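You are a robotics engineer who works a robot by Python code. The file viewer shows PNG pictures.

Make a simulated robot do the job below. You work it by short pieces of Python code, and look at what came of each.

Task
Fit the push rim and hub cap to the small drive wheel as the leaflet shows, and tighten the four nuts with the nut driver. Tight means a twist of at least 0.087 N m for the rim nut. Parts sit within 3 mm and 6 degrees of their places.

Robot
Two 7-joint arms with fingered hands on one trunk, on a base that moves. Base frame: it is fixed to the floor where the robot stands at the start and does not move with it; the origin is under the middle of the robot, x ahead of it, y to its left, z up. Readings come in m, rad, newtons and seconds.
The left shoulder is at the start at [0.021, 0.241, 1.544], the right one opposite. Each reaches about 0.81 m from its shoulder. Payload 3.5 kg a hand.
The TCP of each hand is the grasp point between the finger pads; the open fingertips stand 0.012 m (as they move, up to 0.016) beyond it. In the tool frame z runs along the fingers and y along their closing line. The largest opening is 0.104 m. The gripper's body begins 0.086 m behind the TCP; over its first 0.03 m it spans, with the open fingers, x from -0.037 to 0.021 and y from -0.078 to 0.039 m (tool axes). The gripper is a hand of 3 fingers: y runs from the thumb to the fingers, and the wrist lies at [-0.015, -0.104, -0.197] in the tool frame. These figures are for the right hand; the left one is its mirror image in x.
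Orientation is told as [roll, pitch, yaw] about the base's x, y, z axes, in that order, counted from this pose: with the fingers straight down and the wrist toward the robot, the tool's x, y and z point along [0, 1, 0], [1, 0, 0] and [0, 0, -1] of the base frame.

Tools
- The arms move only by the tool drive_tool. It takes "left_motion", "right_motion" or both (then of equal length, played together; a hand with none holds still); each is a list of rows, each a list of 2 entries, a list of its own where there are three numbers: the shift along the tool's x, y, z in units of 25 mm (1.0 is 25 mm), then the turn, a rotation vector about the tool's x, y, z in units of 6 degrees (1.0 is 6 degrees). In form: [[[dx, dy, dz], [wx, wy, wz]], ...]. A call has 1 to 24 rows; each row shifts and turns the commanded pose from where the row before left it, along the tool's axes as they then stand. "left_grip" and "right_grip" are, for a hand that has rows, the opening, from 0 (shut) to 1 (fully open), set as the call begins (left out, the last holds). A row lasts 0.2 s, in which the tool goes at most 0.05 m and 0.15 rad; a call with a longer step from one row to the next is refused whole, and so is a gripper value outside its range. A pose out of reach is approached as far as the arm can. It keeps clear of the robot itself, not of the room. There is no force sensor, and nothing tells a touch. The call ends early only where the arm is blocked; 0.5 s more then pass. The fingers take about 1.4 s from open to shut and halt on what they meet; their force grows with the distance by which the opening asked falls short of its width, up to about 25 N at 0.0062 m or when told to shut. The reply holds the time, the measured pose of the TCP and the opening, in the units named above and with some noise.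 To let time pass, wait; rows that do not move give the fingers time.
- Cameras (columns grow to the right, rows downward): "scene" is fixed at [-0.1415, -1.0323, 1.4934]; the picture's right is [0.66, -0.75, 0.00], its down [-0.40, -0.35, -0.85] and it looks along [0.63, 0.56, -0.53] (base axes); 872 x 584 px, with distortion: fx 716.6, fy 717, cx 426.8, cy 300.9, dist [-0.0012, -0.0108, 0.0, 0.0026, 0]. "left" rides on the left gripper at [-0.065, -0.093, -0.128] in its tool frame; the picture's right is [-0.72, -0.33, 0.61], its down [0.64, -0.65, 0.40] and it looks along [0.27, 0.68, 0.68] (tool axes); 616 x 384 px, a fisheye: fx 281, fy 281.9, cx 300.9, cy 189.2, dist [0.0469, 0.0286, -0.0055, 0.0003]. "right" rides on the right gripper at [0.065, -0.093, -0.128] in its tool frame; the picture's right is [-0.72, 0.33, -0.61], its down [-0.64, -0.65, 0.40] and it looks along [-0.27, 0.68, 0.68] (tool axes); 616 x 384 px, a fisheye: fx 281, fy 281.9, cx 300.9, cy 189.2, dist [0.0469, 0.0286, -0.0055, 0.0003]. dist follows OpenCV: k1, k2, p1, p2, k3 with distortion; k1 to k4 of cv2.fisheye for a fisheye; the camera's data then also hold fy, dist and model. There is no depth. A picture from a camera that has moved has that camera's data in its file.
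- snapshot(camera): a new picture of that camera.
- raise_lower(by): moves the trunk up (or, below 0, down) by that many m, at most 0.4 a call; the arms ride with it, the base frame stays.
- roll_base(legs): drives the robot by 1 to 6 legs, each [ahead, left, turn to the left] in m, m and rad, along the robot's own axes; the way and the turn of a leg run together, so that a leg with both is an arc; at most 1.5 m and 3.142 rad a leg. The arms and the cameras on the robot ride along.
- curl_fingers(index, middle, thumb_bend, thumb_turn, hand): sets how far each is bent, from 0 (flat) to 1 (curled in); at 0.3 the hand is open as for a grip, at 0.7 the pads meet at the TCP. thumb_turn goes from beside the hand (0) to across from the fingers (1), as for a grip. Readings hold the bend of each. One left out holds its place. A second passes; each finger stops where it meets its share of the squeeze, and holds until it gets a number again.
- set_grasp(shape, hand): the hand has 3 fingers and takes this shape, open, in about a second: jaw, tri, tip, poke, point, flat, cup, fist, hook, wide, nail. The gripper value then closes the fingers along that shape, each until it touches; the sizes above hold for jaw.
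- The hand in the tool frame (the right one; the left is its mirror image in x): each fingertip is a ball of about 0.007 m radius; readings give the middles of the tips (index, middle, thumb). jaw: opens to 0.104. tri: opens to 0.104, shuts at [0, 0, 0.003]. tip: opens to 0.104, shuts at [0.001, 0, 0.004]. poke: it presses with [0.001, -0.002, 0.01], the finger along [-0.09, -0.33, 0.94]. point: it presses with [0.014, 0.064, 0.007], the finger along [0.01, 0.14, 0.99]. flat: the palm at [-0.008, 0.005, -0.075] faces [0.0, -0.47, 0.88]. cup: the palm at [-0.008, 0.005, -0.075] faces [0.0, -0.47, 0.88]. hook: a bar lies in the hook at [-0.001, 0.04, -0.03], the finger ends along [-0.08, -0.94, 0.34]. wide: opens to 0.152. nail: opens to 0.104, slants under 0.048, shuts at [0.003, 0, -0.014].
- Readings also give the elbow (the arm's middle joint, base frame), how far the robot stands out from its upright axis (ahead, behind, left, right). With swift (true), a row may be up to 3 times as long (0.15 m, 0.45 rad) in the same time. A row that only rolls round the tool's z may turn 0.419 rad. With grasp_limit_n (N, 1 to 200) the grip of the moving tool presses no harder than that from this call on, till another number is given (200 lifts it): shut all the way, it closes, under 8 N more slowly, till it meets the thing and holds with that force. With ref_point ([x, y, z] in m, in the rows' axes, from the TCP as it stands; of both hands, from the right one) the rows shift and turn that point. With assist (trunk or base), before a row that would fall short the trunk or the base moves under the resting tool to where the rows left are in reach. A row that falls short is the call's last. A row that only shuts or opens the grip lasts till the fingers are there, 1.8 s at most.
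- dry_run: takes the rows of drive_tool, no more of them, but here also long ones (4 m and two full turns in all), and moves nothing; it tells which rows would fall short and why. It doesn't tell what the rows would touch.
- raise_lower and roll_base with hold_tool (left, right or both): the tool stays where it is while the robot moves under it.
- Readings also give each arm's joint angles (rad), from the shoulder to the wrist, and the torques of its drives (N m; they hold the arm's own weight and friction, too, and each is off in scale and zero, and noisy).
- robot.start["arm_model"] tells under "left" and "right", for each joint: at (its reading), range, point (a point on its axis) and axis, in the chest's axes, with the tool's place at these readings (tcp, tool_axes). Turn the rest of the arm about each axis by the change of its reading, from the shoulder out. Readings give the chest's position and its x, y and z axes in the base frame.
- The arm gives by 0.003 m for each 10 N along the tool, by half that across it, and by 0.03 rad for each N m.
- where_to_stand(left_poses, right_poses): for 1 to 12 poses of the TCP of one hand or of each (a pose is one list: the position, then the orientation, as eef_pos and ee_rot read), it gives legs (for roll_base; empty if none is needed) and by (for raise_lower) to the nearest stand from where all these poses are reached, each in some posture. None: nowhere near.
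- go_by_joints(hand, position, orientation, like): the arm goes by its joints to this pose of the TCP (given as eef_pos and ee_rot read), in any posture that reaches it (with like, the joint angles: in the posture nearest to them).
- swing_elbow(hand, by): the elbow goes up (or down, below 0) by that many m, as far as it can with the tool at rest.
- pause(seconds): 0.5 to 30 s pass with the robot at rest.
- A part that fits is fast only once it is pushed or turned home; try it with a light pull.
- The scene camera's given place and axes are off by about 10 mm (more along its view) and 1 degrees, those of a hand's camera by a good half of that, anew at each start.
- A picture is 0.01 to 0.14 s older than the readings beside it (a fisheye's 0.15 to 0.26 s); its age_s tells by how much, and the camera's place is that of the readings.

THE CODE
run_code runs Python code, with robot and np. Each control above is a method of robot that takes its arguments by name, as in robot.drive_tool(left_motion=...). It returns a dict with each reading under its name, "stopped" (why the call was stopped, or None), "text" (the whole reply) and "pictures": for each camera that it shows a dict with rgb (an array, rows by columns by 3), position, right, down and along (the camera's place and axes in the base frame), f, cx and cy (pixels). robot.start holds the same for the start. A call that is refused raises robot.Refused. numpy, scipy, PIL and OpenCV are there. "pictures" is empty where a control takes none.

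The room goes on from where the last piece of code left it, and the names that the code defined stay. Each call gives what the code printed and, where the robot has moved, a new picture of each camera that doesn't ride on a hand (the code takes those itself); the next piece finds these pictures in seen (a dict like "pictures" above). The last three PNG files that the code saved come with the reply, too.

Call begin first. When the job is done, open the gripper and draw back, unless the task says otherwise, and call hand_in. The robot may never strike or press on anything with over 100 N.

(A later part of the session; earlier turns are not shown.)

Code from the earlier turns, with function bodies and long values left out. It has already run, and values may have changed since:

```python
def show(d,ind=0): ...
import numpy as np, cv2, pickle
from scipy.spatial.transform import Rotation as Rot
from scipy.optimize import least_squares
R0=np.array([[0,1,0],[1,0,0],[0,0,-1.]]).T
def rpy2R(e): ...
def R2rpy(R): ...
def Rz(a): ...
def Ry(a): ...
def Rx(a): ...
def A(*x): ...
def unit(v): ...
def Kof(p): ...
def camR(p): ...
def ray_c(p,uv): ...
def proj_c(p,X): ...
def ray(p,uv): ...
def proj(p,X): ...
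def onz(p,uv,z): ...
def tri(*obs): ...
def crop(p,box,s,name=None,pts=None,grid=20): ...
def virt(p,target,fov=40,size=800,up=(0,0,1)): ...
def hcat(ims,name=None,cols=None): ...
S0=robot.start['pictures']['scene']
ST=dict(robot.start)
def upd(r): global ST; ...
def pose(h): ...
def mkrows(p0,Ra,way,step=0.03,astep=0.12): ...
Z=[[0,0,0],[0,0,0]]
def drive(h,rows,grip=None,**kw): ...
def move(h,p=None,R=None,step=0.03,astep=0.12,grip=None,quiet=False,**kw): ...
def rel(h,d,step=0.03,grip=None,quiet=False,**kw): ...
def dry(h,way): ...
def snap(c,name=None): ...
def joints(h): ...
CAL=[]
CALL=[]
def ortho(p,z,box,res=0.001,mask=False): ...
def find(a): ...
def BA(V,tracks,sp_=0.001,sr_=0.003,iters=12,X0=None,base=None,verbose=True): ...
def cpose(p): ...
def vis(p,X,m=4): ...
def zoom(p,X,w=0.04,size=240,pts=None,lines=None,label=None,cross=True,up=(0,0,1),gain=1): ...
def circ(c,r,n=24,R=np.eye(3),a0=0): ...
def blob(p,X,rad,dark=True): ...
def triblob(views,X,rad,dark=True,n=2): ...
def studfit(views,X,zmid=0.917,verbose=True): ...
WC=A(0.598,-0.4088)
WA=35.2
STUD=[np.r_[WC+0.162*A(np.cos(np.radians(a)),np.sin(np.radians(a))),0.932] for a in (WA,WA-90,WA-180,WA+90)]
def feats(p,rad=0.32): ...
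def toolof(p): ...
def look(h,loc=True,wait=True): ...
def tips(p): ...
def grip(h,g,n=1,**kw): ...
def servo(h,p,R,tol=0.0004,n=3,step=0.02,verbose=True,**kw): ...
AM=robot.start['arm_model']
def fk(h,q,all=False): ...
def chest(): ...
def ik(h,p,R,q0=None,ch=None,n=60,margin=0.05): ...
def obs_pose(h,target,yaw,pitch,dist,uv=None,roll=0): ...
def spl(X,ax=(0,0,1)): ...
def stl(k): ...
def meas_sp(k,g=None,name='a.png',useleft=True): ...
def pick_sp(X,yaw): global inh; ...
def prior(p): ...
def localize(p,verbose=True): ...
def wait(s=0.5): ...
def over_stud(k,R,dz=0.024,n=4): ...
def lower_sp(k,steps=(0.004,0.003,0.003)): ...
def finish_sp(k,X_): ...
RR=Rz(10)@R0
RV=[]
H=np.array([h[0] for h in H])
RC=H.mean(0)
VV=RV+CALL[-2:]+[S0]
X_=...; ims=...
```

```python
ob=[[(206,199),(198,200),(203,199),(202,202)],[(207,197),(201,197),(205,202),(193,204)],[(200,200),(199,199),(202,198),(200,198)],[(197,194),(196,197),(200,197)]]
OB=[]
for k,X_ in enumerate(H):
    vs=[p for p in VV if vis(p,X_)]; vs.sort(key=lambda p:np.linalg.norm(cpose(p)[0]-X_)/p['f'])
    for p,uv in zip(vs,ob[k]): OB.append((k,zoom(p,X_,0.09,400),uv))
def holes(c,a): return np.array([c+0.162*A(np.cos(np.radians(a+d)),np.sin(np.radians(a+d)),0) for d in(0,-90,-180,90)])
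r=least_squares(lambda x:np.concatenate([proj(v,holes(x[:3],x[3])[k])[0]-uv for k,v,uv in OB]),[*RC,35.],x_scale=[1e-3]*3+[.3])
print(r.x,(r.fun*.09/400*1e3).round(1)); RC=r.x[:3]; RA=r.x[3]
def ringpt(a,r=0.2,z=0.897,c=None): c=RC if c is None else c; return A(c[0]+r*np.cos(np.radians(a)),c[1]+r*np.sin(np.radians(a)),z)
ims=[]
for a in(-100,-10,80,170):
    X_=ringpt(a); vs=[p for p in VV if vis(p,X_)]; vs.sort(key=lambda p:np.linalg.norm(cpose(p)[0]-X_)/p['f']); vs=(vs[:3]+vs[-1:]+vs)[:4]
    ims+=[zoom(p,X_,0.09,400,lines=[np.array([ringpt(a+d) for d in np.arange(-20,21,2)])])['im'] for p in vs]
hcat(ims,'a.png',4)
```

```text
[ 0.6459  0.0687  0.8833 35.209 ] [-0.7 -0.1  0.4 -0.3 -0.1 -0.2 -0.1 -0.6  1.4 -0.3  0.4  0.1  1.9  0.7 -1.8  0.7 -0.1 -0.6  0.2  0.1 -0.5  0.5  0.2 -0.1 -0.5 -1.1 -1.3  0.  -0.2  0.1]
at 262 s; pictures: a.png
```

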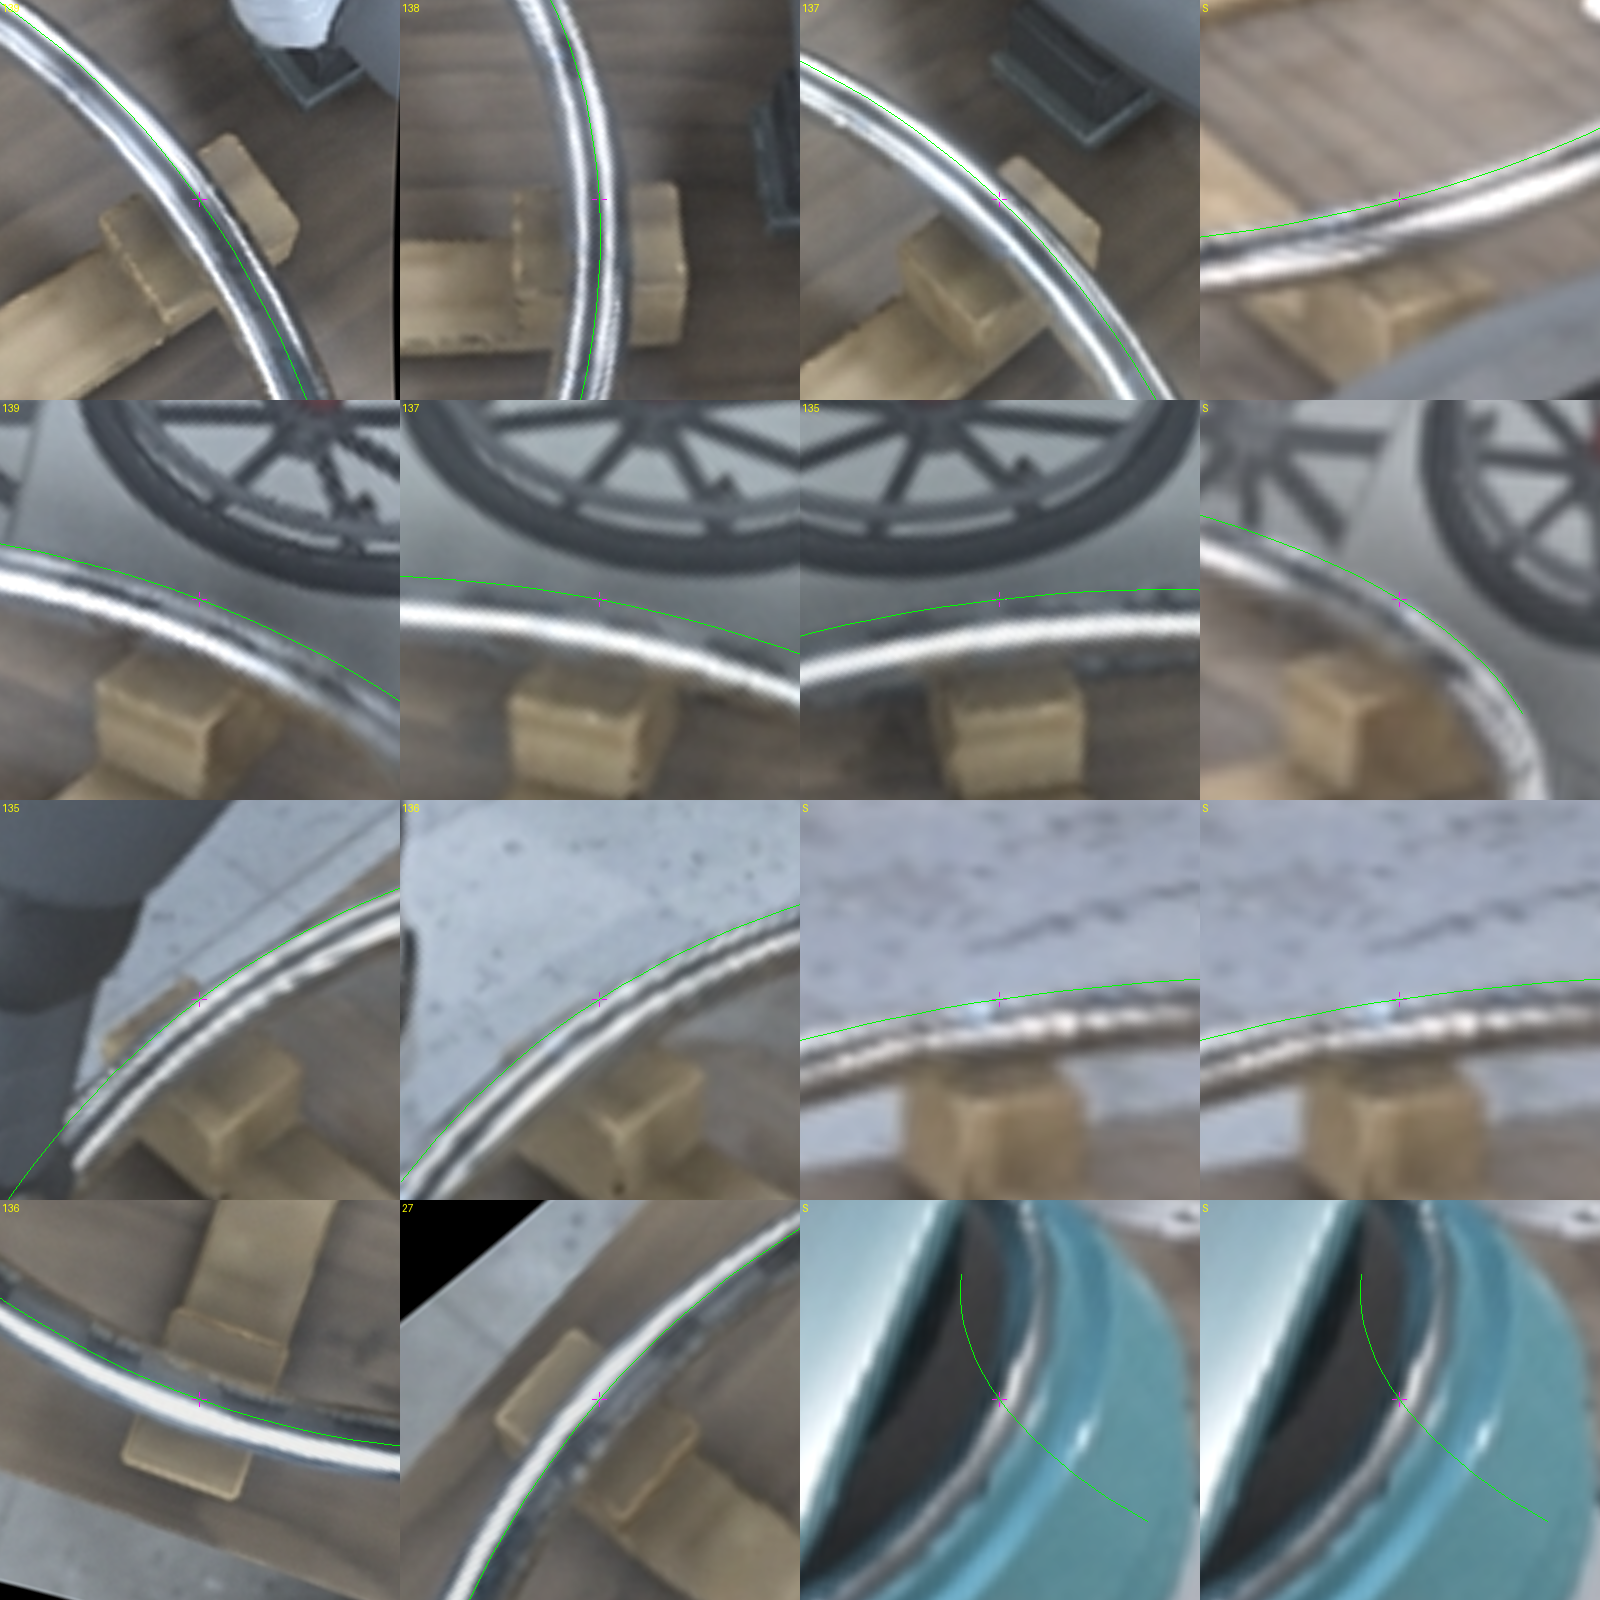

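```python
def iks(h,p,R,ch=None,n=12,seed=0):
    rg=np.array(AM[h]['range']); rs=np.random.RandomState(seed); out=[]
    sg=1 if h=='left' else -1
    for i in range(n):
        q0=np.array([rs.uniform(-.3,1.2),rs.uniform(0,1.0),rs.uniform(-1.3,.5),rs.uniform(.8,2),rs.uniform(-1,1),rs.uniform(-1.5,0),rs.uniform(-1.5,1.5)])
        q,e,pts=ik(h,p,R,q0,ch,n=40)
        if e<1e-3: out.append((np.min(np.minimum(q-rg[:,0],rg[:,1]-q)),q,pts))
    out.sort(key=lambda o:-o[0]); return out
Rc=chest()[1]
for phi,yl,yr in[(60,60,60),(60,-120,60),(100,-80,100),(100,-80,-80)]:
    for cx,cy,cz in[(0.17,0.07,1.40),(0.17,0.07,1.32),(0.17,0.12,1.32)]:
        ch=(A(cx,cy,cz),Rc); s=''
        for h,a,yw in(('left',phi,yl),('right',phi-180,yr)):
            o=iks(h,ringpt(a,z=.889),Rz(yw)@R0,ch,n=6)
            s+=f' {h}: '+(f'{o[0][0]:.2f} {o[0][1].round(2)} el {o[0][2][3].round(2)}' if o else 'none')
        print(phi,yl,yr,(cx,cy,cz),s)
```

```text
60 60 60 (0.17, 0.07, 1.4)  left: none right: 0.91 [ 0.16  0.53 -0.51  1.6   0.96 -0.96 -0.74] el [ 0.25 -0.31  1.14]
60 60 60 (0.17, 0.07, 1.32)  left: 0.36 [ 0.91 -0.04 -0.8   0.7  -0.08 -1.46  1.64] el [0.43 0.28 1.15] right: 0.66 [ 1.03  0.96 -1.67  1.86  1.1  -0.5  -0.04] el [ 0.36 -0.4   1.21]
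60 60 60 (0.17, 0.12, 1.32)  left: 0.17 [ 1.01 -0.23 -0.79  0.39 -0.11 -1.37  1.7 ] el [0.44 0.27 1.18] right: 0.69 [ 0.13  0.67 -0.33  1.82  1.07 -1.15 -0.69] el [ 0.24 -0.3   1.08]
60 -120 60 (0.17, 0.07, 1.4)  left: none right: 0.91 [ 0.16  0.53 -0.51  1.6   0.96 -0.96 -0.74] el [ 0.25 -0.31  1.14]
60 -120 60 (0.17, 0.07, 1.32)  left: none right: 0.66 [ 1.03  0.96 -1.67  1.86  1.1  -0.5  -0.04] el [ 0.36 -0.4   1.21]
60 -120 60 (0.17, 0.12, 1.32)  left: none right: 0.69 [ 0.13  0.67 -0.33  1.82  1.07 -1.15 -0.69] el [ 0.24 -0.3   1.08]
100 -80 100 (0.17, 0.07, 1.4)  left: 0.97 [ 0.68  0.57 -1.01  1.08  1.58 -0.95 -1.31] el [0.36 0.45 1.2 ] right: none
100 -80 100 (0.17, 0.07, 1.32)  left: 0.93 [ 0.7   0.68 -0.91  1.38  1.49 -1.08 -1.07] el [0.36 0.48 1.14] right: 0.49 [ 0.99  0.28 -0.73  0.53  1.4  -1.44 -1.77] el [ 0.45 -0.23  1.17]
100 -80 100 (0.17, 0.12, 1.32)  left: 0.93 [ 0.7   0.58 -0.92  1.41  1.38 -1.08 -0.95] el [0.37 0.51 1.12] right: 0.26 [ 1.25  0.31 -2.11  0.3  -0.38  1.31  1.09] el [ 0.46 -0.19  1.21]
100 -80 -80 (0.17, 0.07, 1.4)  left: 0.97 [ 0.68  0.57 -1.01  1.08  1.58 -0.95 -1.31] el [0.36 0.45 1.2 ] right: 0.32 [ 0.76 -0.08 -0.65  0.59 -0.24 -1.49  1.96] el [ 0.41 -0.13  1.19]
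100 -80 -80 (0.17, 0.07, 1.32)  left: 0.93 [ 0.7   0.68 -0.91  1.38  1.49 -1.08 -1.07] el [0.36 0.48 1.14] right: 0.26 [ 0.63 -0.12 -0.33  1.04 -0.55 -1.75  1.66] el [ 0.38 -0.12  1.09]
100 -80 -80 (0.17, 0.12, 1.32)  left: 0.93 [ 0.7   0.58 -0.92  1.41  1.38 -1.08 -0.95] el [0.37 0.51 1.12] right: 0.24 [ 0.63  0.05 -0.43  1.13 -0.37 -1.77  1.67] el [ 0.38 -0.12  1.09]
at 262 s; pictures: none, as the robot has not moved
```

```python
s=look('scene'); cA=A(0.0721,-0.3555,0); cB=A(0.1307,-0.2161,0)
def plane(uv1,uv2,c0):
    c,d=ray(s,[uv1,uv2]); n=np.cross(d[0],d[1]); return n,n@(c-c0)
for nm,a,b in[('rod1',((237,365),(268,583)),((207,292),(250,583))),('rod2',((217,378),(238,583)),((192,305),(217,583)))]:
    n1,d1=plane(*a,cA); n2,d2=plane(*b,cB)
    for z in(.85,.6): print(nm,z,np.linalg.solve([n1[:2],n2[:2]],[d1-n1[2]*z,d2-n2[2]*z]))
c,d1=ray(s,(242,350)); c,d2=ray(s,(210,278)); 
t=np.linalg.lstsq(np.c_[d1[0],-d2[0]],cA-cB,rcond=None)[0]; print('torso corner',c+d1[0]*t[0]-cA)
for ch,Cc,z in[((A(0.195,0.04,1.33),Rc),RC,.889),((A(0.195,0.04,1.33),Rc),RC-A(.03,0,0),.97),((A(0.12,-0.43,1.33),Rc),WC,.96),((A(0.12,-0.43,1.33),Rc),WC,.928)]:
    s_=''
    for h,a,yw in(('left',60,60),('right',-120,60)):
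        o=iks(h,ringpt(a,z=z,c=Cc),Rz(yw)@R0,ch,n=6)
        s_+=f' {h}: '+(f'{o[0][0]:.2f} {o[0][1].round(2)} el {o[0][2][3].round(2)}' if o else 'none')
    print(s_)
# wheel profile
q=CAL[8]; ims=[]
for p,a in[(CAL[4],-100),(CALL[4],170),(S0,-120),(CAL[5],-120)]:
    X_=ringpt(a,0.2,0.902,WC)
    ims.append(zoom(p,X_,0.14,450,lines=[np.array([ringpt(a+d,r,0.902,WC) for d in np.arange(-20,21,2)]) for r in(.18,.195,.21)])['im'])
hcat(ims,'a.png')
```

```text
rod1 0.85 [ 0.1205 -0.1233]
rod1 0.6 [ 0.0659 -0.1965]
rod2 0.85 [ 0.0928 -0.1095]
rod2 0.6 [-0.1442 -0.45  ]
torso corner [ 0.0919 -0.1938  1.1076]
 left: 0.46 [ 0.79  0.1  -0.8   0.97 -0.06 -1.55  1.63] el [0.44 0.29 1.13] right: 0.59 [ 0.98  0.92 -1.68  1.92  0.85 -0.53  0.19] el [ 0.38 -0.42  1.21]
 left: 0.15 [ 0.68  0.11 -0.59  1.4  -0.23 -1.86  1.42] el [0.42 0.3  1.1 ] right: 0.28 [ 0.94  1.06 -1.46  2.23  0.9  -0.77  0.23] el [ 0.36 -0.45  1.23]
 left: 0.36 [ 0.85  0.   -0.57  0.98 -0.23 -1.65  1.44] el [ 0.38 -0.2   1.14] right: 0.51 [ 1.04  0.98 -1.5   2.    1.1  -0.71  0.03] el [ 0.31 -0.9   1.23]
 left: 0.44 [ 0.9   0.06 -0.8   0.88 -0.03 -1.57  1.59] el [ 0.38 -0.19  1.15] right: 0.58 [ 1.03  0.94 -1.59  1.93  1.06 -0.62  0.04] el [ 0.31 -0.9   1.22]
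at 264 s; pictures: a.png
```

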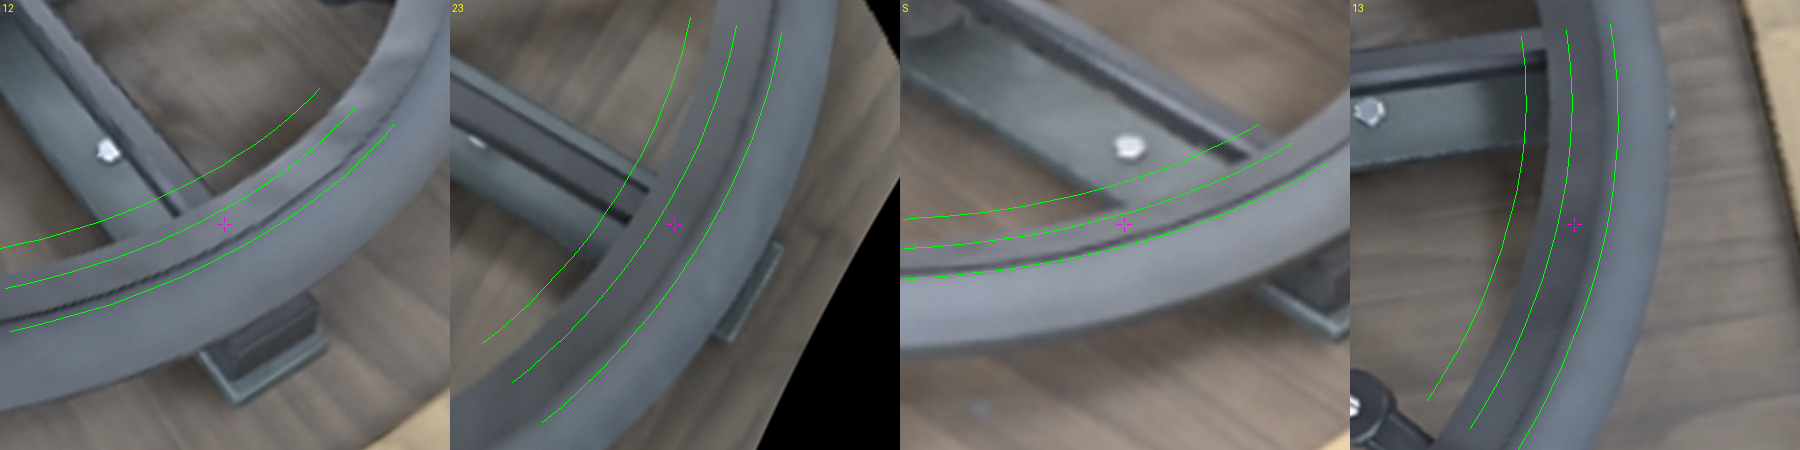

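```python
move('right',(0.52,-0.38,1.08),Rz(20)@R0,quiet=True)
move('left',(0.56,-0.02,1.08),Rz(10)@R0,quiet=True)
upd(robot.set_grasp(shape='tri',hand='right')); upd(robot.set_grasp(shape='tri',hand='left'))
def goto_base(x,y,th=0.0):
    bx,by,bt=ST['robot x, y, heading']; c,s_=np.cos(bt),np.sin(bt); dx,dy=x-bx,y-by
    legs=[[float(c*dx+s_*dy),float(-s_*dx+c*dy),0.0]]
    if abs(th-bt)>0.015: legs.append([0,0,float(th-bt)])
    r=upd(robot.roll_base(legs=legs)); print('base',ST['robot x, y, heading']); return r
goto_base(0.19,0.04)
upd(robot.raise_lower(by=-0.06))
R60=Rz(60)@R0
PL=ringpt(60,.1997,.889); PR=ringpt(-120,.1997,.889)
dry('left',[(PL+A(0,0,.06),R60),(PL,R60)]); dry('right',[(PR+A(0,0,.06),R60),(PR,R60)])
move('left',PL+A(0,0,.06),R60,grip=0.4); move('right',PR+A(0,0,.06),R60,grip=0.4)
joints('left');joints('right')
a=look('left');b=look('right'); hcat([a['rgb'],b['rgb']],'a.png')
```

```text
base [0.1858, 0.0299, 0.007]
every row is in reach
left fingertips at the last pose, as now bent (base frame): [[0.781, 0.286, 0.885], [0.767, 0.296, 0.885], [0.715, 0.19, 0.886]]
every row is in reach
right fingertips at the last pose, as now bent (base frame): [[0.567, -0.048, 0.885], [0.583, -0.057, 0.884], [0.516, -0.156, 0.886]]
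left at [0.7457 0.2415 0.9468] err mm [-0.1 -0.2 -2.2] deg [ 0.11  0.2  -0.13] gap 0.0396
right at [ 0.5461 -0.1059  0.9509] err mm [ 0.  -1.7  1.9] deg [ 0.07 -0.11 -0.01] gap 0.0405
left q [0.717, 0.056, -0.555, 1.178, -0.271, -1.684, 1.433] tq [12.74, -1.67, 1.88, 3.98, -0.6, 0.13, 0.01] elbow [0.4295, 0.2768, 1.1227] chest [0.2035, 0.0351, 1.3448] base [0.1859, 0.0303, 0.007]
right q [0.71, 0.949, -1.211, 2.077, 0.918, -0.813, 0.035] tq [9.99, 6.03, 4.62, 4.23, 0.19, 0.45, 0.11] elbow [0.3573, -0.4363, 1.1933] chest [0.2035, 0.0351, 1.3448] base [0.1859, 0.0303, 0.007]
loc: few 0
loc right 142 n 5 / 11 med 0.84 dx [ 0.7 -1.   0.  -2.1 -1.  -4.3] sd [0.44 0.43 0.52]
at 280 s; pictures: scene, a.png
```

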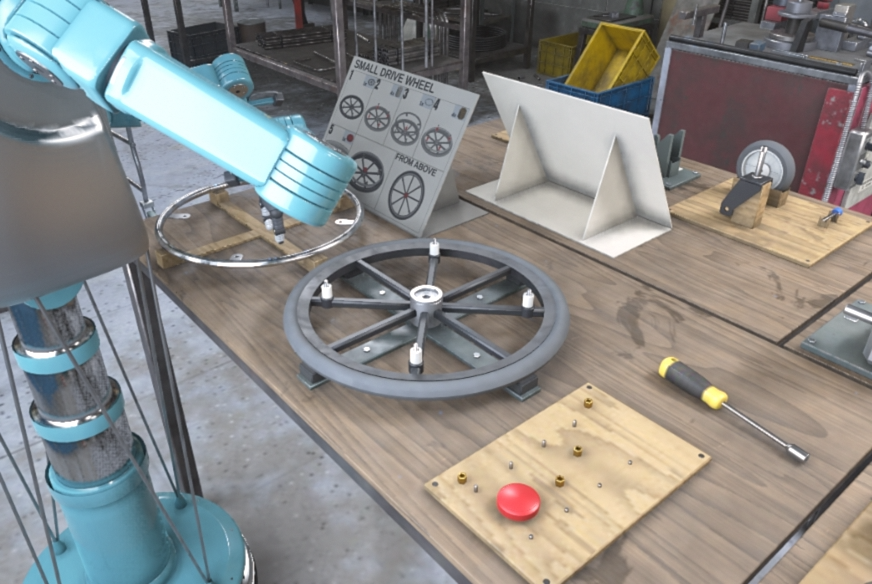

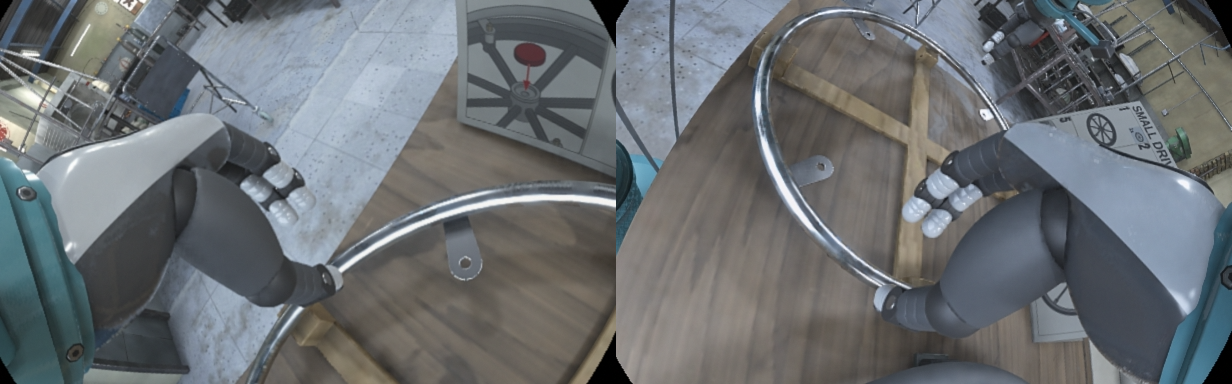

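```python
def both(tl,tr,step=0.02,astep=0.1,gl=None,gr=None,frm=None,**kw):
    (pl,Rl),(pr,Rr)=frm or (pose('left'),pose('right'))
    n=max(len(mkrows(pl,Rl,[tl],step,astep)),len(mkrows(pr,Rr,[tr],step,astep)))
    def rows(p,R,t):
        rv=Rot.from_matrix(R.T@t[1]).as_rotvec(); dp=np.array(t[0])-p; o=[]
        for i in range(n):
            o.append([list(map(float,R.T@dp/n/0.025)),list(map(float,rv/n/np.radians(6)))]); R=R@Rot.from_rotvec(rv/n).as_matrix()
        return o
    a,b=rows(pl,Rl,tl),rows(pr,Rr,tr)
    for i in range(0,n,24):
        k=dict(left_motion=a[i:i+24],right_motion=b[i:i+24])
        if gl is not None: k['left_grip']=gl
        if gr is not None: k['right_grip']=gr
        r=upd(robot.drive_tool(**k,**kw))
        if r.get('stopped'): break
    print('L',pose('left')[0],'R',pose('right')[0],'gaps',ST['left_finger_gap'],ST['right_finger_gap']); return r
def rigid(d,rv=(0,0,0),step=0.02,**kw):
    (pl,Rl),(pr,Rr)=pose('left'),pose('right'); c=(pl+pr)/2; Q=Rot.from_rotvec(np.radians(rv)).as_matrix(); d=np.array(d,float)
    return both((c+d+Q@(pl-c),Q@Rl),(c+d+Q@(pr-c),Q@Rr),step,**kw)
both((PL+A(0,0,.015),R60),(PR+A(0,0,.015),R60)); wait()
a=look('left');b=look('right')
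both((PL,R60),(PR,R60),0.008,frm=(toolof(a),toolof(b))); wait()
a=look('left');b=look('right'); print(toolof(a)[0]-PL,toolof(b)[0]-PR)
def ringl(a,c=None,z=.889): return [np.array([ringpt(a+d,.1997,z,c) for d in np.arange(-40,41,2)])]
HH=holes(RC,RA)
hcat([zoom(a,PL,0.07,450,lines=ringl(60),pts=tips(a))['im'],zoom(b,PR,0.07,450,lines=ringl(-120),pts=tips(b))['im'],zoom(a,HH[0],0.04,450,lines=[circ(HH[0],.004)])['im'],zoom(b,HH[2],0.04,450,lines=[circ(HH[2],.004)])['im']],'a.png')
```

```text
L [0.746  0.2417 0.9048] R [ 0.5452 -0.1014  0.9035] gaps 0.0413 0.0412
loc: few 0
loc: few 3
L [0.7442 0.2397 0.8901] R [ 0.5457 -0.106   0.8897] gaps 0.0413 0.0412
loc: few 0
loc right 146 n 4 / 4 med 0.49 dx [ 1.1 -0.9  0.1 -1.1 -1.8 -3.8] sd [0.55 0.58 0.56]
[ 0.0003 -0.0015  0.0006] [ 0.0011 -0.0021  0.0005]
at 283 s; pictures: scene, a.png
```

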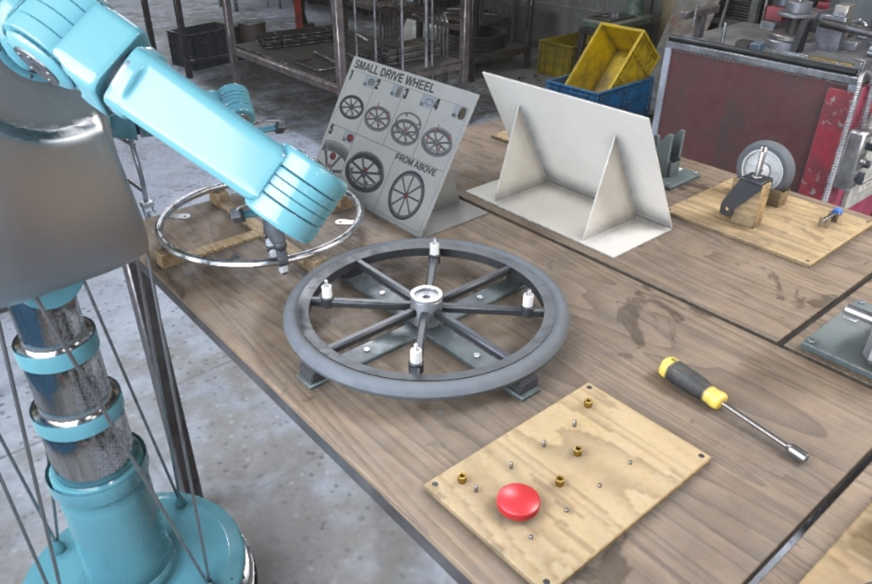

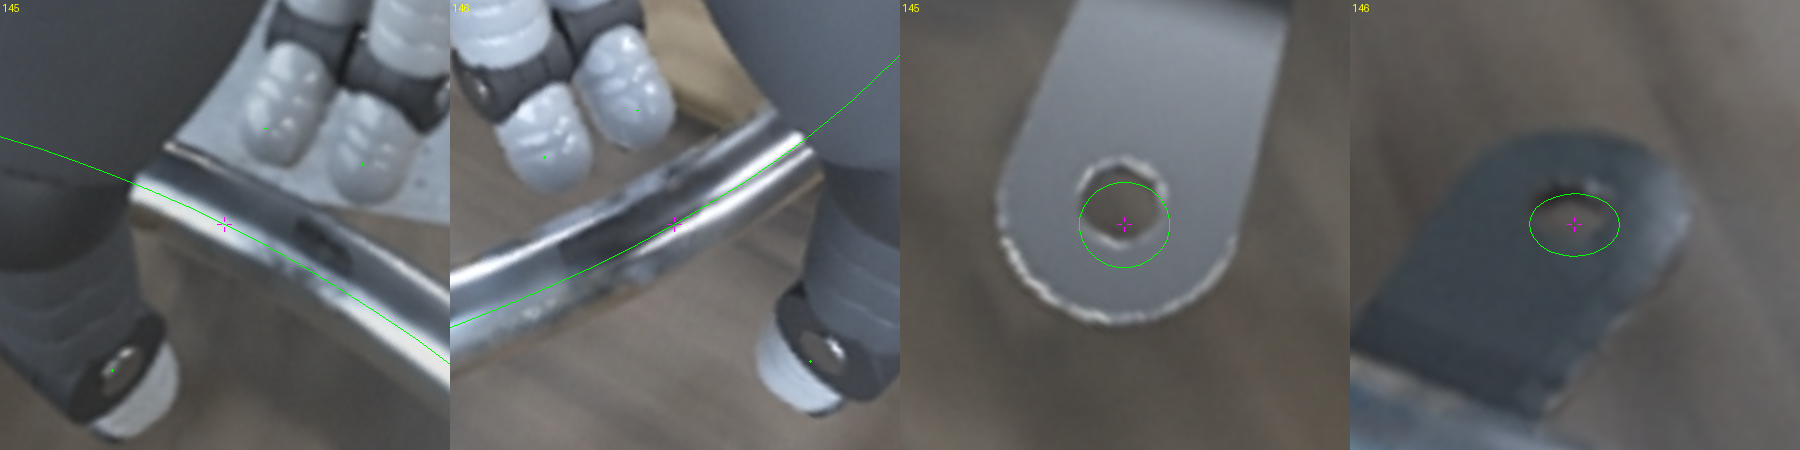

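```python
u=A(.5,.866,0)
both((pose('left')[0]+u*.003+A(0,0,-.0008),pose('left')[1]),(pose('right')[0]+u*.0016+A(0,0,-.0008),pose('right')[1]))
r=upd(robot.drive_tool(left_motion=[Z],right_motion=[Z],left_grip=0,right_grip=0,grasp_limit_n=16)); wait(1)
print(ST['left_fingertips'],ST['right_fingertips'],ST['left_finger_gap'],ST['right_finger_gap']); joints('left');joints('right')
a0=look('left');b0=look('right')
rigid((0,0,0.02),step=0.005); wait()
a=look('left');b=look('right'); joints('left');joints('right')
hcat([a0['rgb'],b0['rgb'],a['rgb'],b['rgb']],'a.png',2)
```

```text
L [0.7455 0.2417 0.8895] R [ 0.5464 -0.104   0.8874] gaps 0.0413 0.0412
[[-0.0091, 0.011, 0.0047], [0.009, 0.0116, 0.0027], [0.0002, -0.0146, 0.003]] [[0.0092, 0.0099, 0.0054], [-0.0092, 0.0129, 0.0035], [-0.0004, -0.0139, 0.0028]] 0.0109 0.0099
left q [0.691, 0.028, -0.56, 0.991, -0.297, -1.499, 1.517] tq [13.75, -0.81, 1.79, 4.37, -1.12, 0.09, 0.05] elbow [0.4225, 0.2671, 1.1176] chest [0.2038, 0.035, 1.3448] base [0.1859, 0.0303, 0.007]
right q [0.628, 0.871, -1.255, 1.901, 0.86, -0.686, -0.033] tq [9.91, 5.81, 4.62, 5.16, 0.24, 0.55, 0.06] elbow [0.3527, -0.4193, 1.1704] chest [0.2038, 0.035, 1.3448] base [0.1859, 0.0303, 0.007]
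loc: few 0
loc right 148 n 6 / 8 med 0.6 dx [ 0.9 -0.6  0.2 -0.6 -1.5 -2.7] sd [0.54 0.56 0.55]
L [0.7443 0.2432 0.9097] R [ 0.5469 -0.1037  0.9084] gaps 0.0108 0.0087
loc: few 0
loc right 150 n 7 / 10 med 0.6 dx [ 0.1 -1.4  0.2 -1.9 -0.5 -3.3] sd [0.4  0.38 0.48]
left q [0.688, 0.042, -0.55, 1.08, -0.291, -1.573, 1.478] tq [14.08, -0.56, 1.96, 4.63, -1.12, 0.16, 0.03] elbow [0.421, 0.2739, 1.1151] chest [0.2039, 0.0351, 1.3448] base [0.1859, 0.0303, 0.007]
right q [0.649, 0.895, -1.237, 1.96, 0.873, -0.731, -0.009] tq [10.58, 5.75, 4.89, 5.19, 0.2, 0.57, 0.06] elbow [0.3537, -0.4225, 1.1768] chest [0.2039, 0.0351, 1.3448] base [0.1859, 0.0303, 0.007]
at 290 s; pictures: scene, a.png
```

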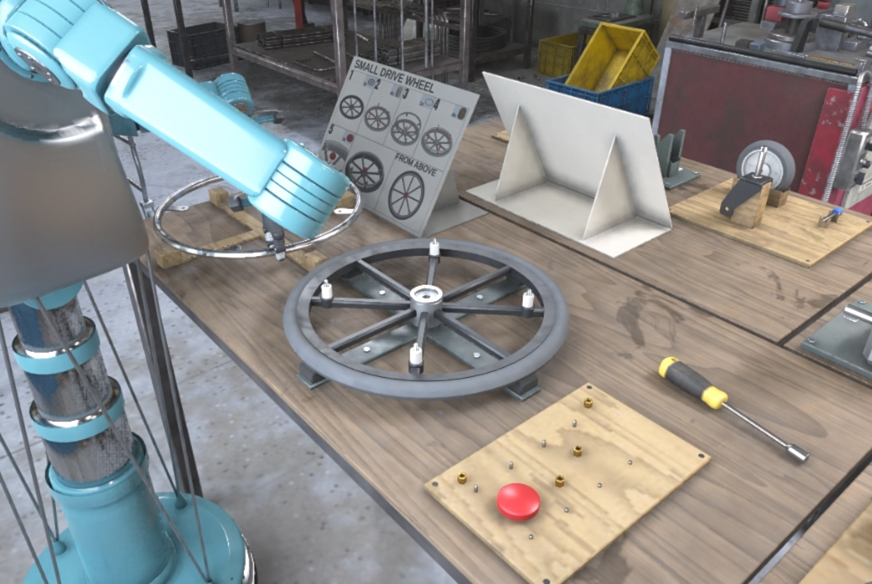

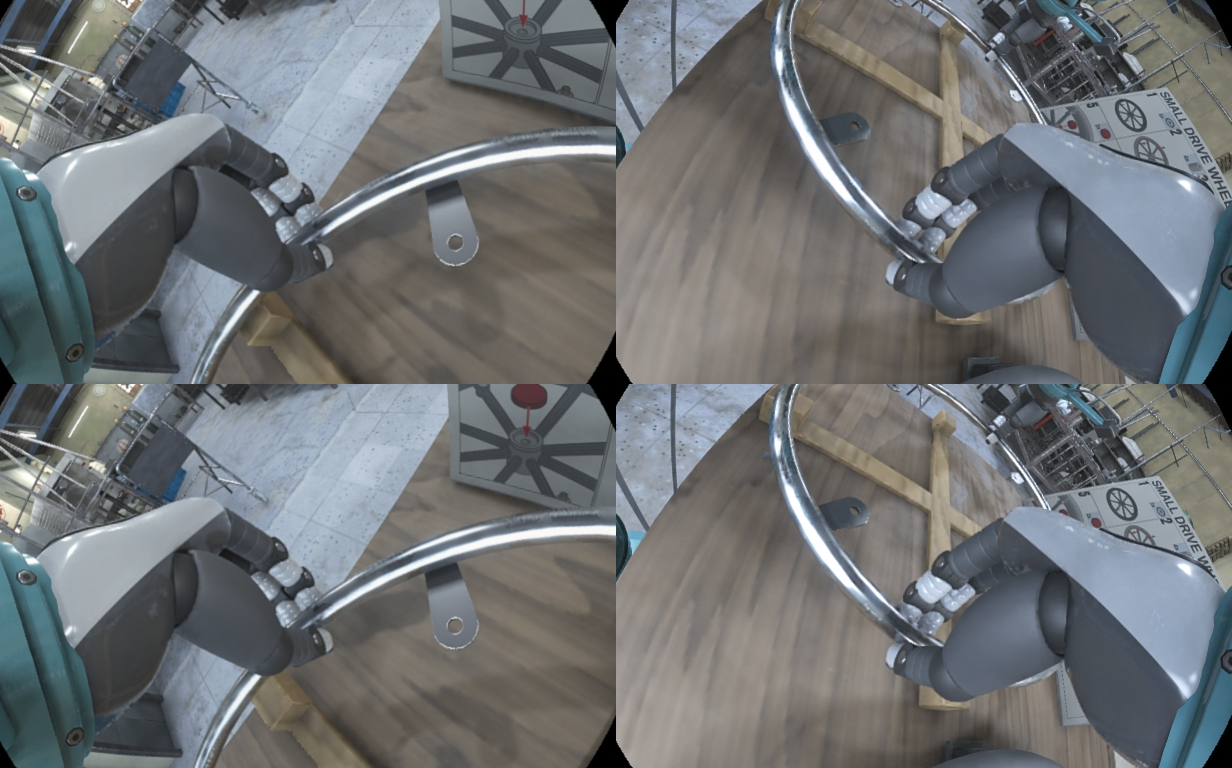

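```python
rigid((-0.005,0,0.02),step=0.01)
upd(robot.raise_lower(by=0.04)); print(pose('left')[0],pose('right')[0],ST['left_finger_gap'],ST['right_finger_gap'])
r=upd(robot.roll_base(legs=[[-0.035,-0.05,0],[-0.03,-0.415,0]])); print(ST['robot x, y, heading'])
print(pose('left')[0],pose('right')[0],ST['left_finger_gap'],ST['right_finger_gap'])
print('want',ringpt(60,.1997,.929,WC),ringpt(-120,.1997,.929,WC))
wait(); a=look('left');b=look('right'); joints('left');joints('right')
hcat([a['rgb'],b['rgb']],'a.png',2)
```

```text
L [0.74   0.2427 0.928 ] R [ 0.5424 -0.1053  0.9272] gaps 0.0108 0.0083
[0.7411 0.2449 0.9687] [ 0.5428 -0.1045  0.9665] 0.0105 0.0071
[0.1255, -0.4331, 0.005]
[ 0.6769 -0.2213  0.9674] [ 0.4786 -0.5701  0.967 ] 0.0105 0.0052
want [ 0.6978 -0.2359  0.929 ] [ 0.4982 -0.5817  0.929 ]
loc left 151 n 3 / 7 med 0.81 dx [-0.6  0.3 -0.1  0.9  1.3  1.8] sd [0.56 0.57 0.6 ]
loc right 152 n 12 / 17 med 0.32 dx [ 0.2 -0.8 -0.3 -1.5  0.8 -2.3] sd [0.31 0.41 0.45]
left q [0.609, -0.119, -0.244, 1.14, -0.586, -1.539, 1.278] tq [13.37, -3.44, -0.39, 5.27, -0.61, 0.29, 0.03] elbow [0.3423, -0.2322, 1.147] chest [0.1332, -0.432, 1.3849] base [0.1254, -0.4336, 0.005]
right q [0.541, 0.883, -1.068, 2.011, 0.906, -0.841, -0.079] tq [10.35, 4.94, 5.04, 5.86, 0.33, 0.91, 0.02] elbow [0.2726, -0.8873, 1.2082] chest [0.1332, -0.432, 1.3849] base [0.1254, -0.4336, 0.005]
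at 295 s; pictures: scene, a.png
```

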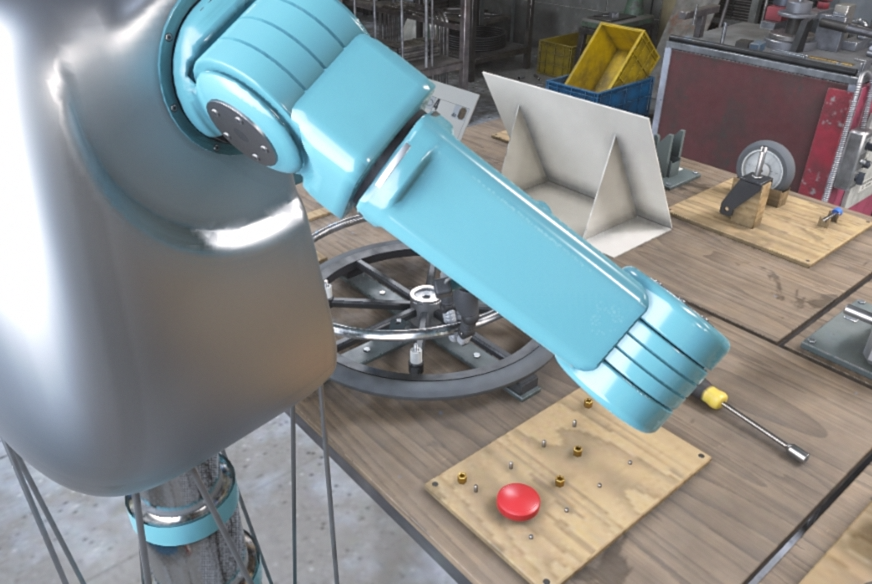

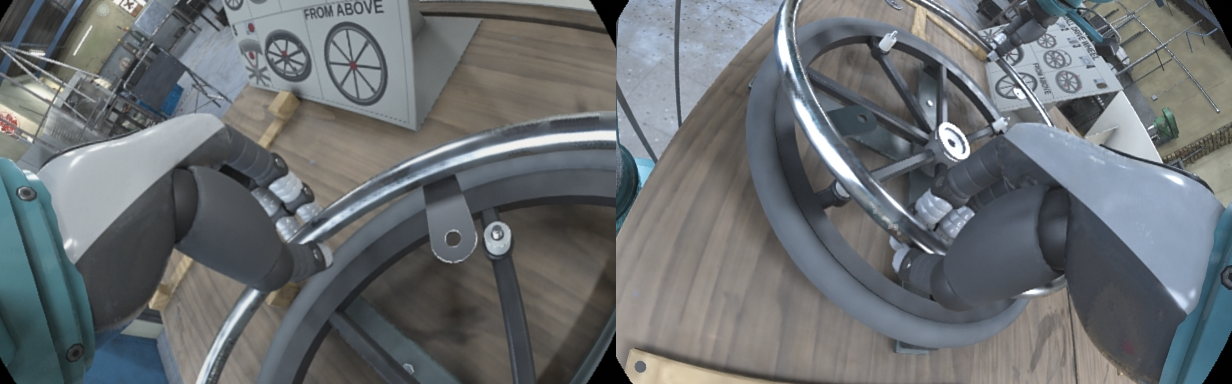

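```python
# rim pose: origin = centre at tab-top level, axes = wheel axes
def rim_holes(P): c,Q=P; return c+holes(A(0,0,0),WA)@Q.T
def rim_ring(P,a0=0,a1=360,r=.1997,z=.0057): c,Q=P; a=np.radians(np.arange(a0,a1+1,2)); return c+np.c_[r*np.cos(a),r*np.sin(a),0*a+z]@Q.T
def tab_outline(P,k):
    c,Q=P; a=WA+(0,-90,-180,90)[k]; t=np.radians(np.arange(90,271,15))
    L=np.r_[[[.192,.0105,0]],np.c_[.162+.0105*np.cos(t),.0105*np.sin(t),0*t],[[.192,-.0105,0]]]
    return c+L@(Q@Rz(a)).T
def rim_lines(P): return [circ(h,.0038,R=P[1]) for h in rim_holes(P)]+[tab_outline(P,k) for k in range(4)]+[rim_ring(P)]
rigid((0.0202,-0.013,-0.012),step=0.008); wait()
a=look('left');b=look('right');s=look('scene')
tl,tr=toolof(a)[0],toolof(b)[0]; print(tl,tr)
RP=((tl+tr)/2-A(0,0,.004),np.eye(3))
def rim_views(P,a,b,s=None,w=0.05,sz=400):
    Hh=rim_holes(P); items=[(a,0),(b,2),(b,3),(b,0)]+([(s,2),(s,3)] if s else [])
    vs=[zoom(p,Hh[k],w,sz,lines=rim_lines(P)+[circ(STUD[k],.003)],gain=1.3) for p,k in items]
    return vs,[k for p,k in items]
vs,ks=rim_views(RP,a,b,s)
hcat([v['im'] for v in vs],'a.png',3)
hcat([crop(p,(0,0,616,384),1.5,pts=proj(p,rim_ring(RP)),grid=0) for p in(a,b)],'b.png')
```

```text
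L [ 0.6972 -0.2376  0.957 ] R [ 0.4988 -0.5829  0.9557] gaps 0.0105 0.0025
loc left 153 n 1 / 6 med 1.12 dx [-0.8  0.2 -0.1  0.1  1.4  2.1] sd [0.53 0.54 0.59]
loc right 154 n 12 / 18 med 0.47 dx [ 0.  -0.4 -0.2 -1.1 -0.6  1.5] sd [0.34 0.4  0.44]
[ 0.697  -0.2365  0.9562] [ 0.4991 -0.5831  0.956 ]
at 298 s; pictures: scene, a.png, b.png
```

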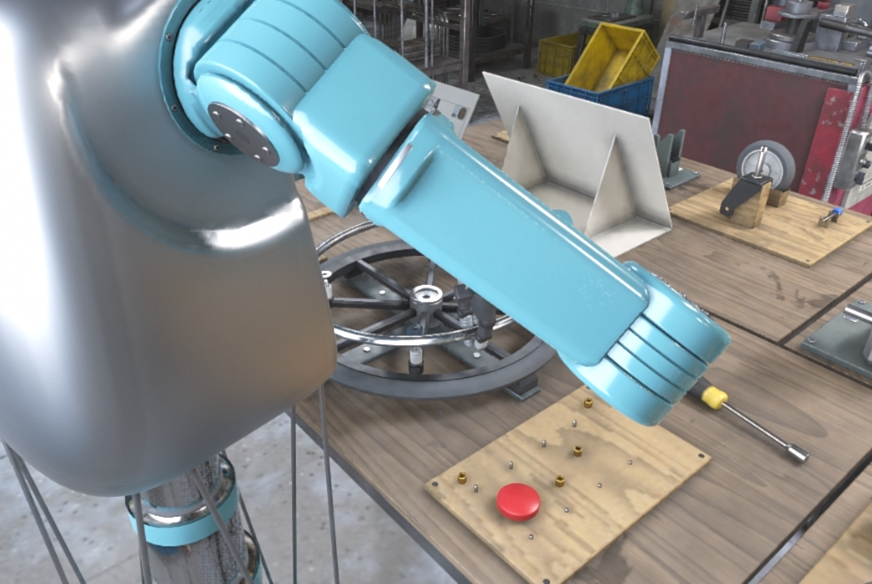

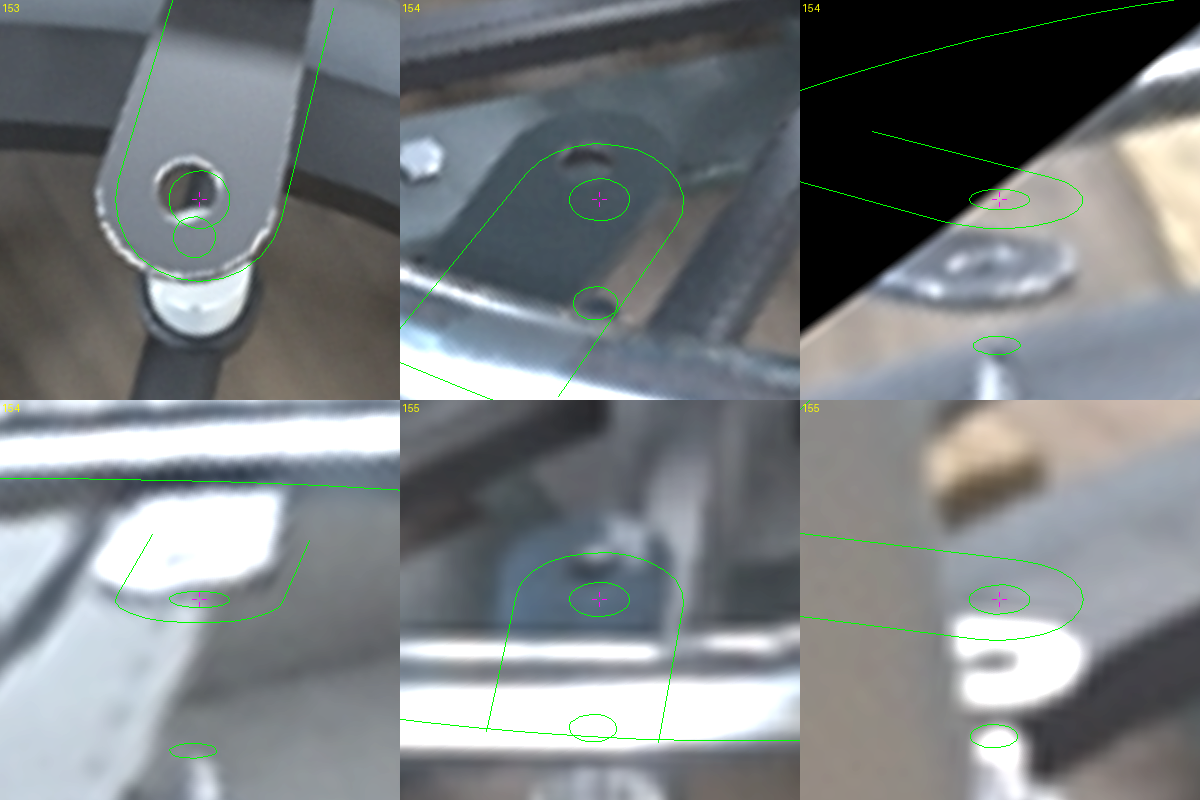

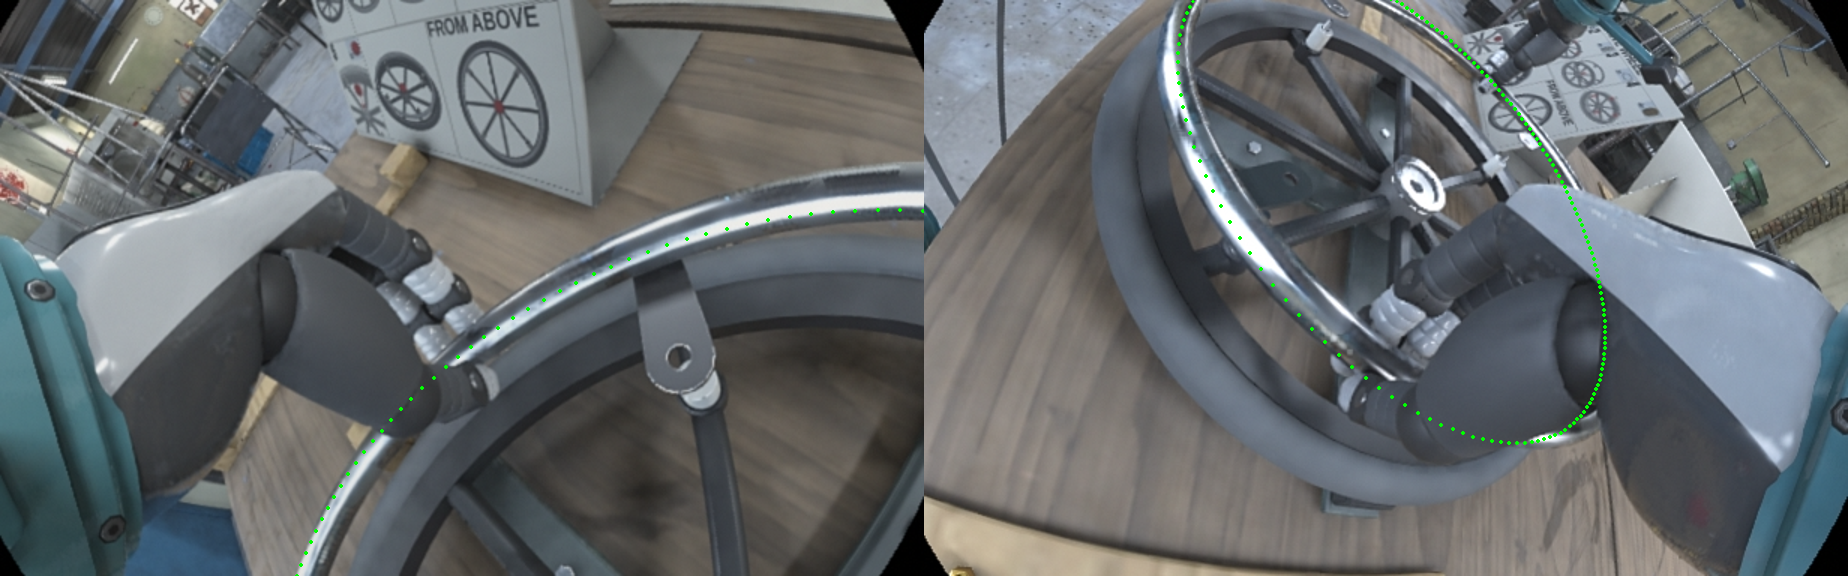

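```python
def fit_rim(P,vs,ks,uvs,ws):
    def f(x):
        P2=(P[0]+x[:3]*1e-3,Rot.from_rotvec(np.radians(x[3:])).as_matrix()@P[1]); Hh=rim_holes(P2); r=[]
        for v,k,uv,w in zip(vs,ks,uvs,ws):
            if uv is None: continue
            r+=list((proj(v,Hh[k])[0]-uv)*np.linalg.norm(Hh[k]-v['position'])/v['f']*1e3*w)
        return np.r_[r,x[:3]*.02,x[3:]*.05]
    r=least_squares(f,np.zeros(6)); x=r.x
    P2=(P[0]+x[:3]*1e-3,Rot.from_rotvec(np.radians(x[3:])).as_matrix()@P[1])
    print('res',r.fun[:-6].round(1)); print('centre off',((P2[0]-np.r_[WC,.932])*1e3).round(1),'rot',np.degrees(Rot.from_matrix(P2[1]).as_rotvec()).round(2)); print(((rim_holes(P2)-np.array(STUD))*1e3).round(1))
    return P2
RP=fit_rim(RP,vs,ks,[(189,190),(187,162),(184,257),(170,151),(192,165),(186,258)],[1,1,.6,.4,.3,.5])
print('tube at grips',rim_ring(RP,60,60)[0]-tl,rim_ring(RP,-120,-120)[0]-tr)
hcat([crop(p,(0,0,616,384),1.5,pts=proj(p,rim_ring(RP)),grid=0) for p in(a,b)],'b.png')
hcat([zoom(a,tl,0.07,500,lines=[rim_ring(RP)],pts=tips(a))['im'],zoom(b,tr,0.07,500,lines=[rim_ring(RP)],pts=tips(b))['im']],'a.png')
print(ST['left_fingertips'],ST['right_fingertips'])
```

```text
res [-0.6  0.  -0.1  0.1  0.3  0.   0.8  0.1 -0.1 -0.2  0.3 -0.1]
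centre off [-1.7 -0.7 26.7] rot [-4.1  -2.82  0.08]
[[-1.8 -0.5 26.5]
 [-1.9 -0.  40.7]
 [-1.6 -0.8 26.9]
 [-1.6 -1.3 12.6]]
tube at grips [-0.0012  0.0002  0.0007] [-0.0029  0.0013  0.0159]
[[-0.0094, 0.0125, 0.0044], [0.0091, 0.0106, 0.005], [-0.0005, -0.014, 0.0025]] [[0.0099, 0.0048, 0.0054], [-0.0085, 0.0018, 0.0015], [-0.0009, -0.0073, 0.0014]]
at 298 s; pictures: b.png, a.png
```

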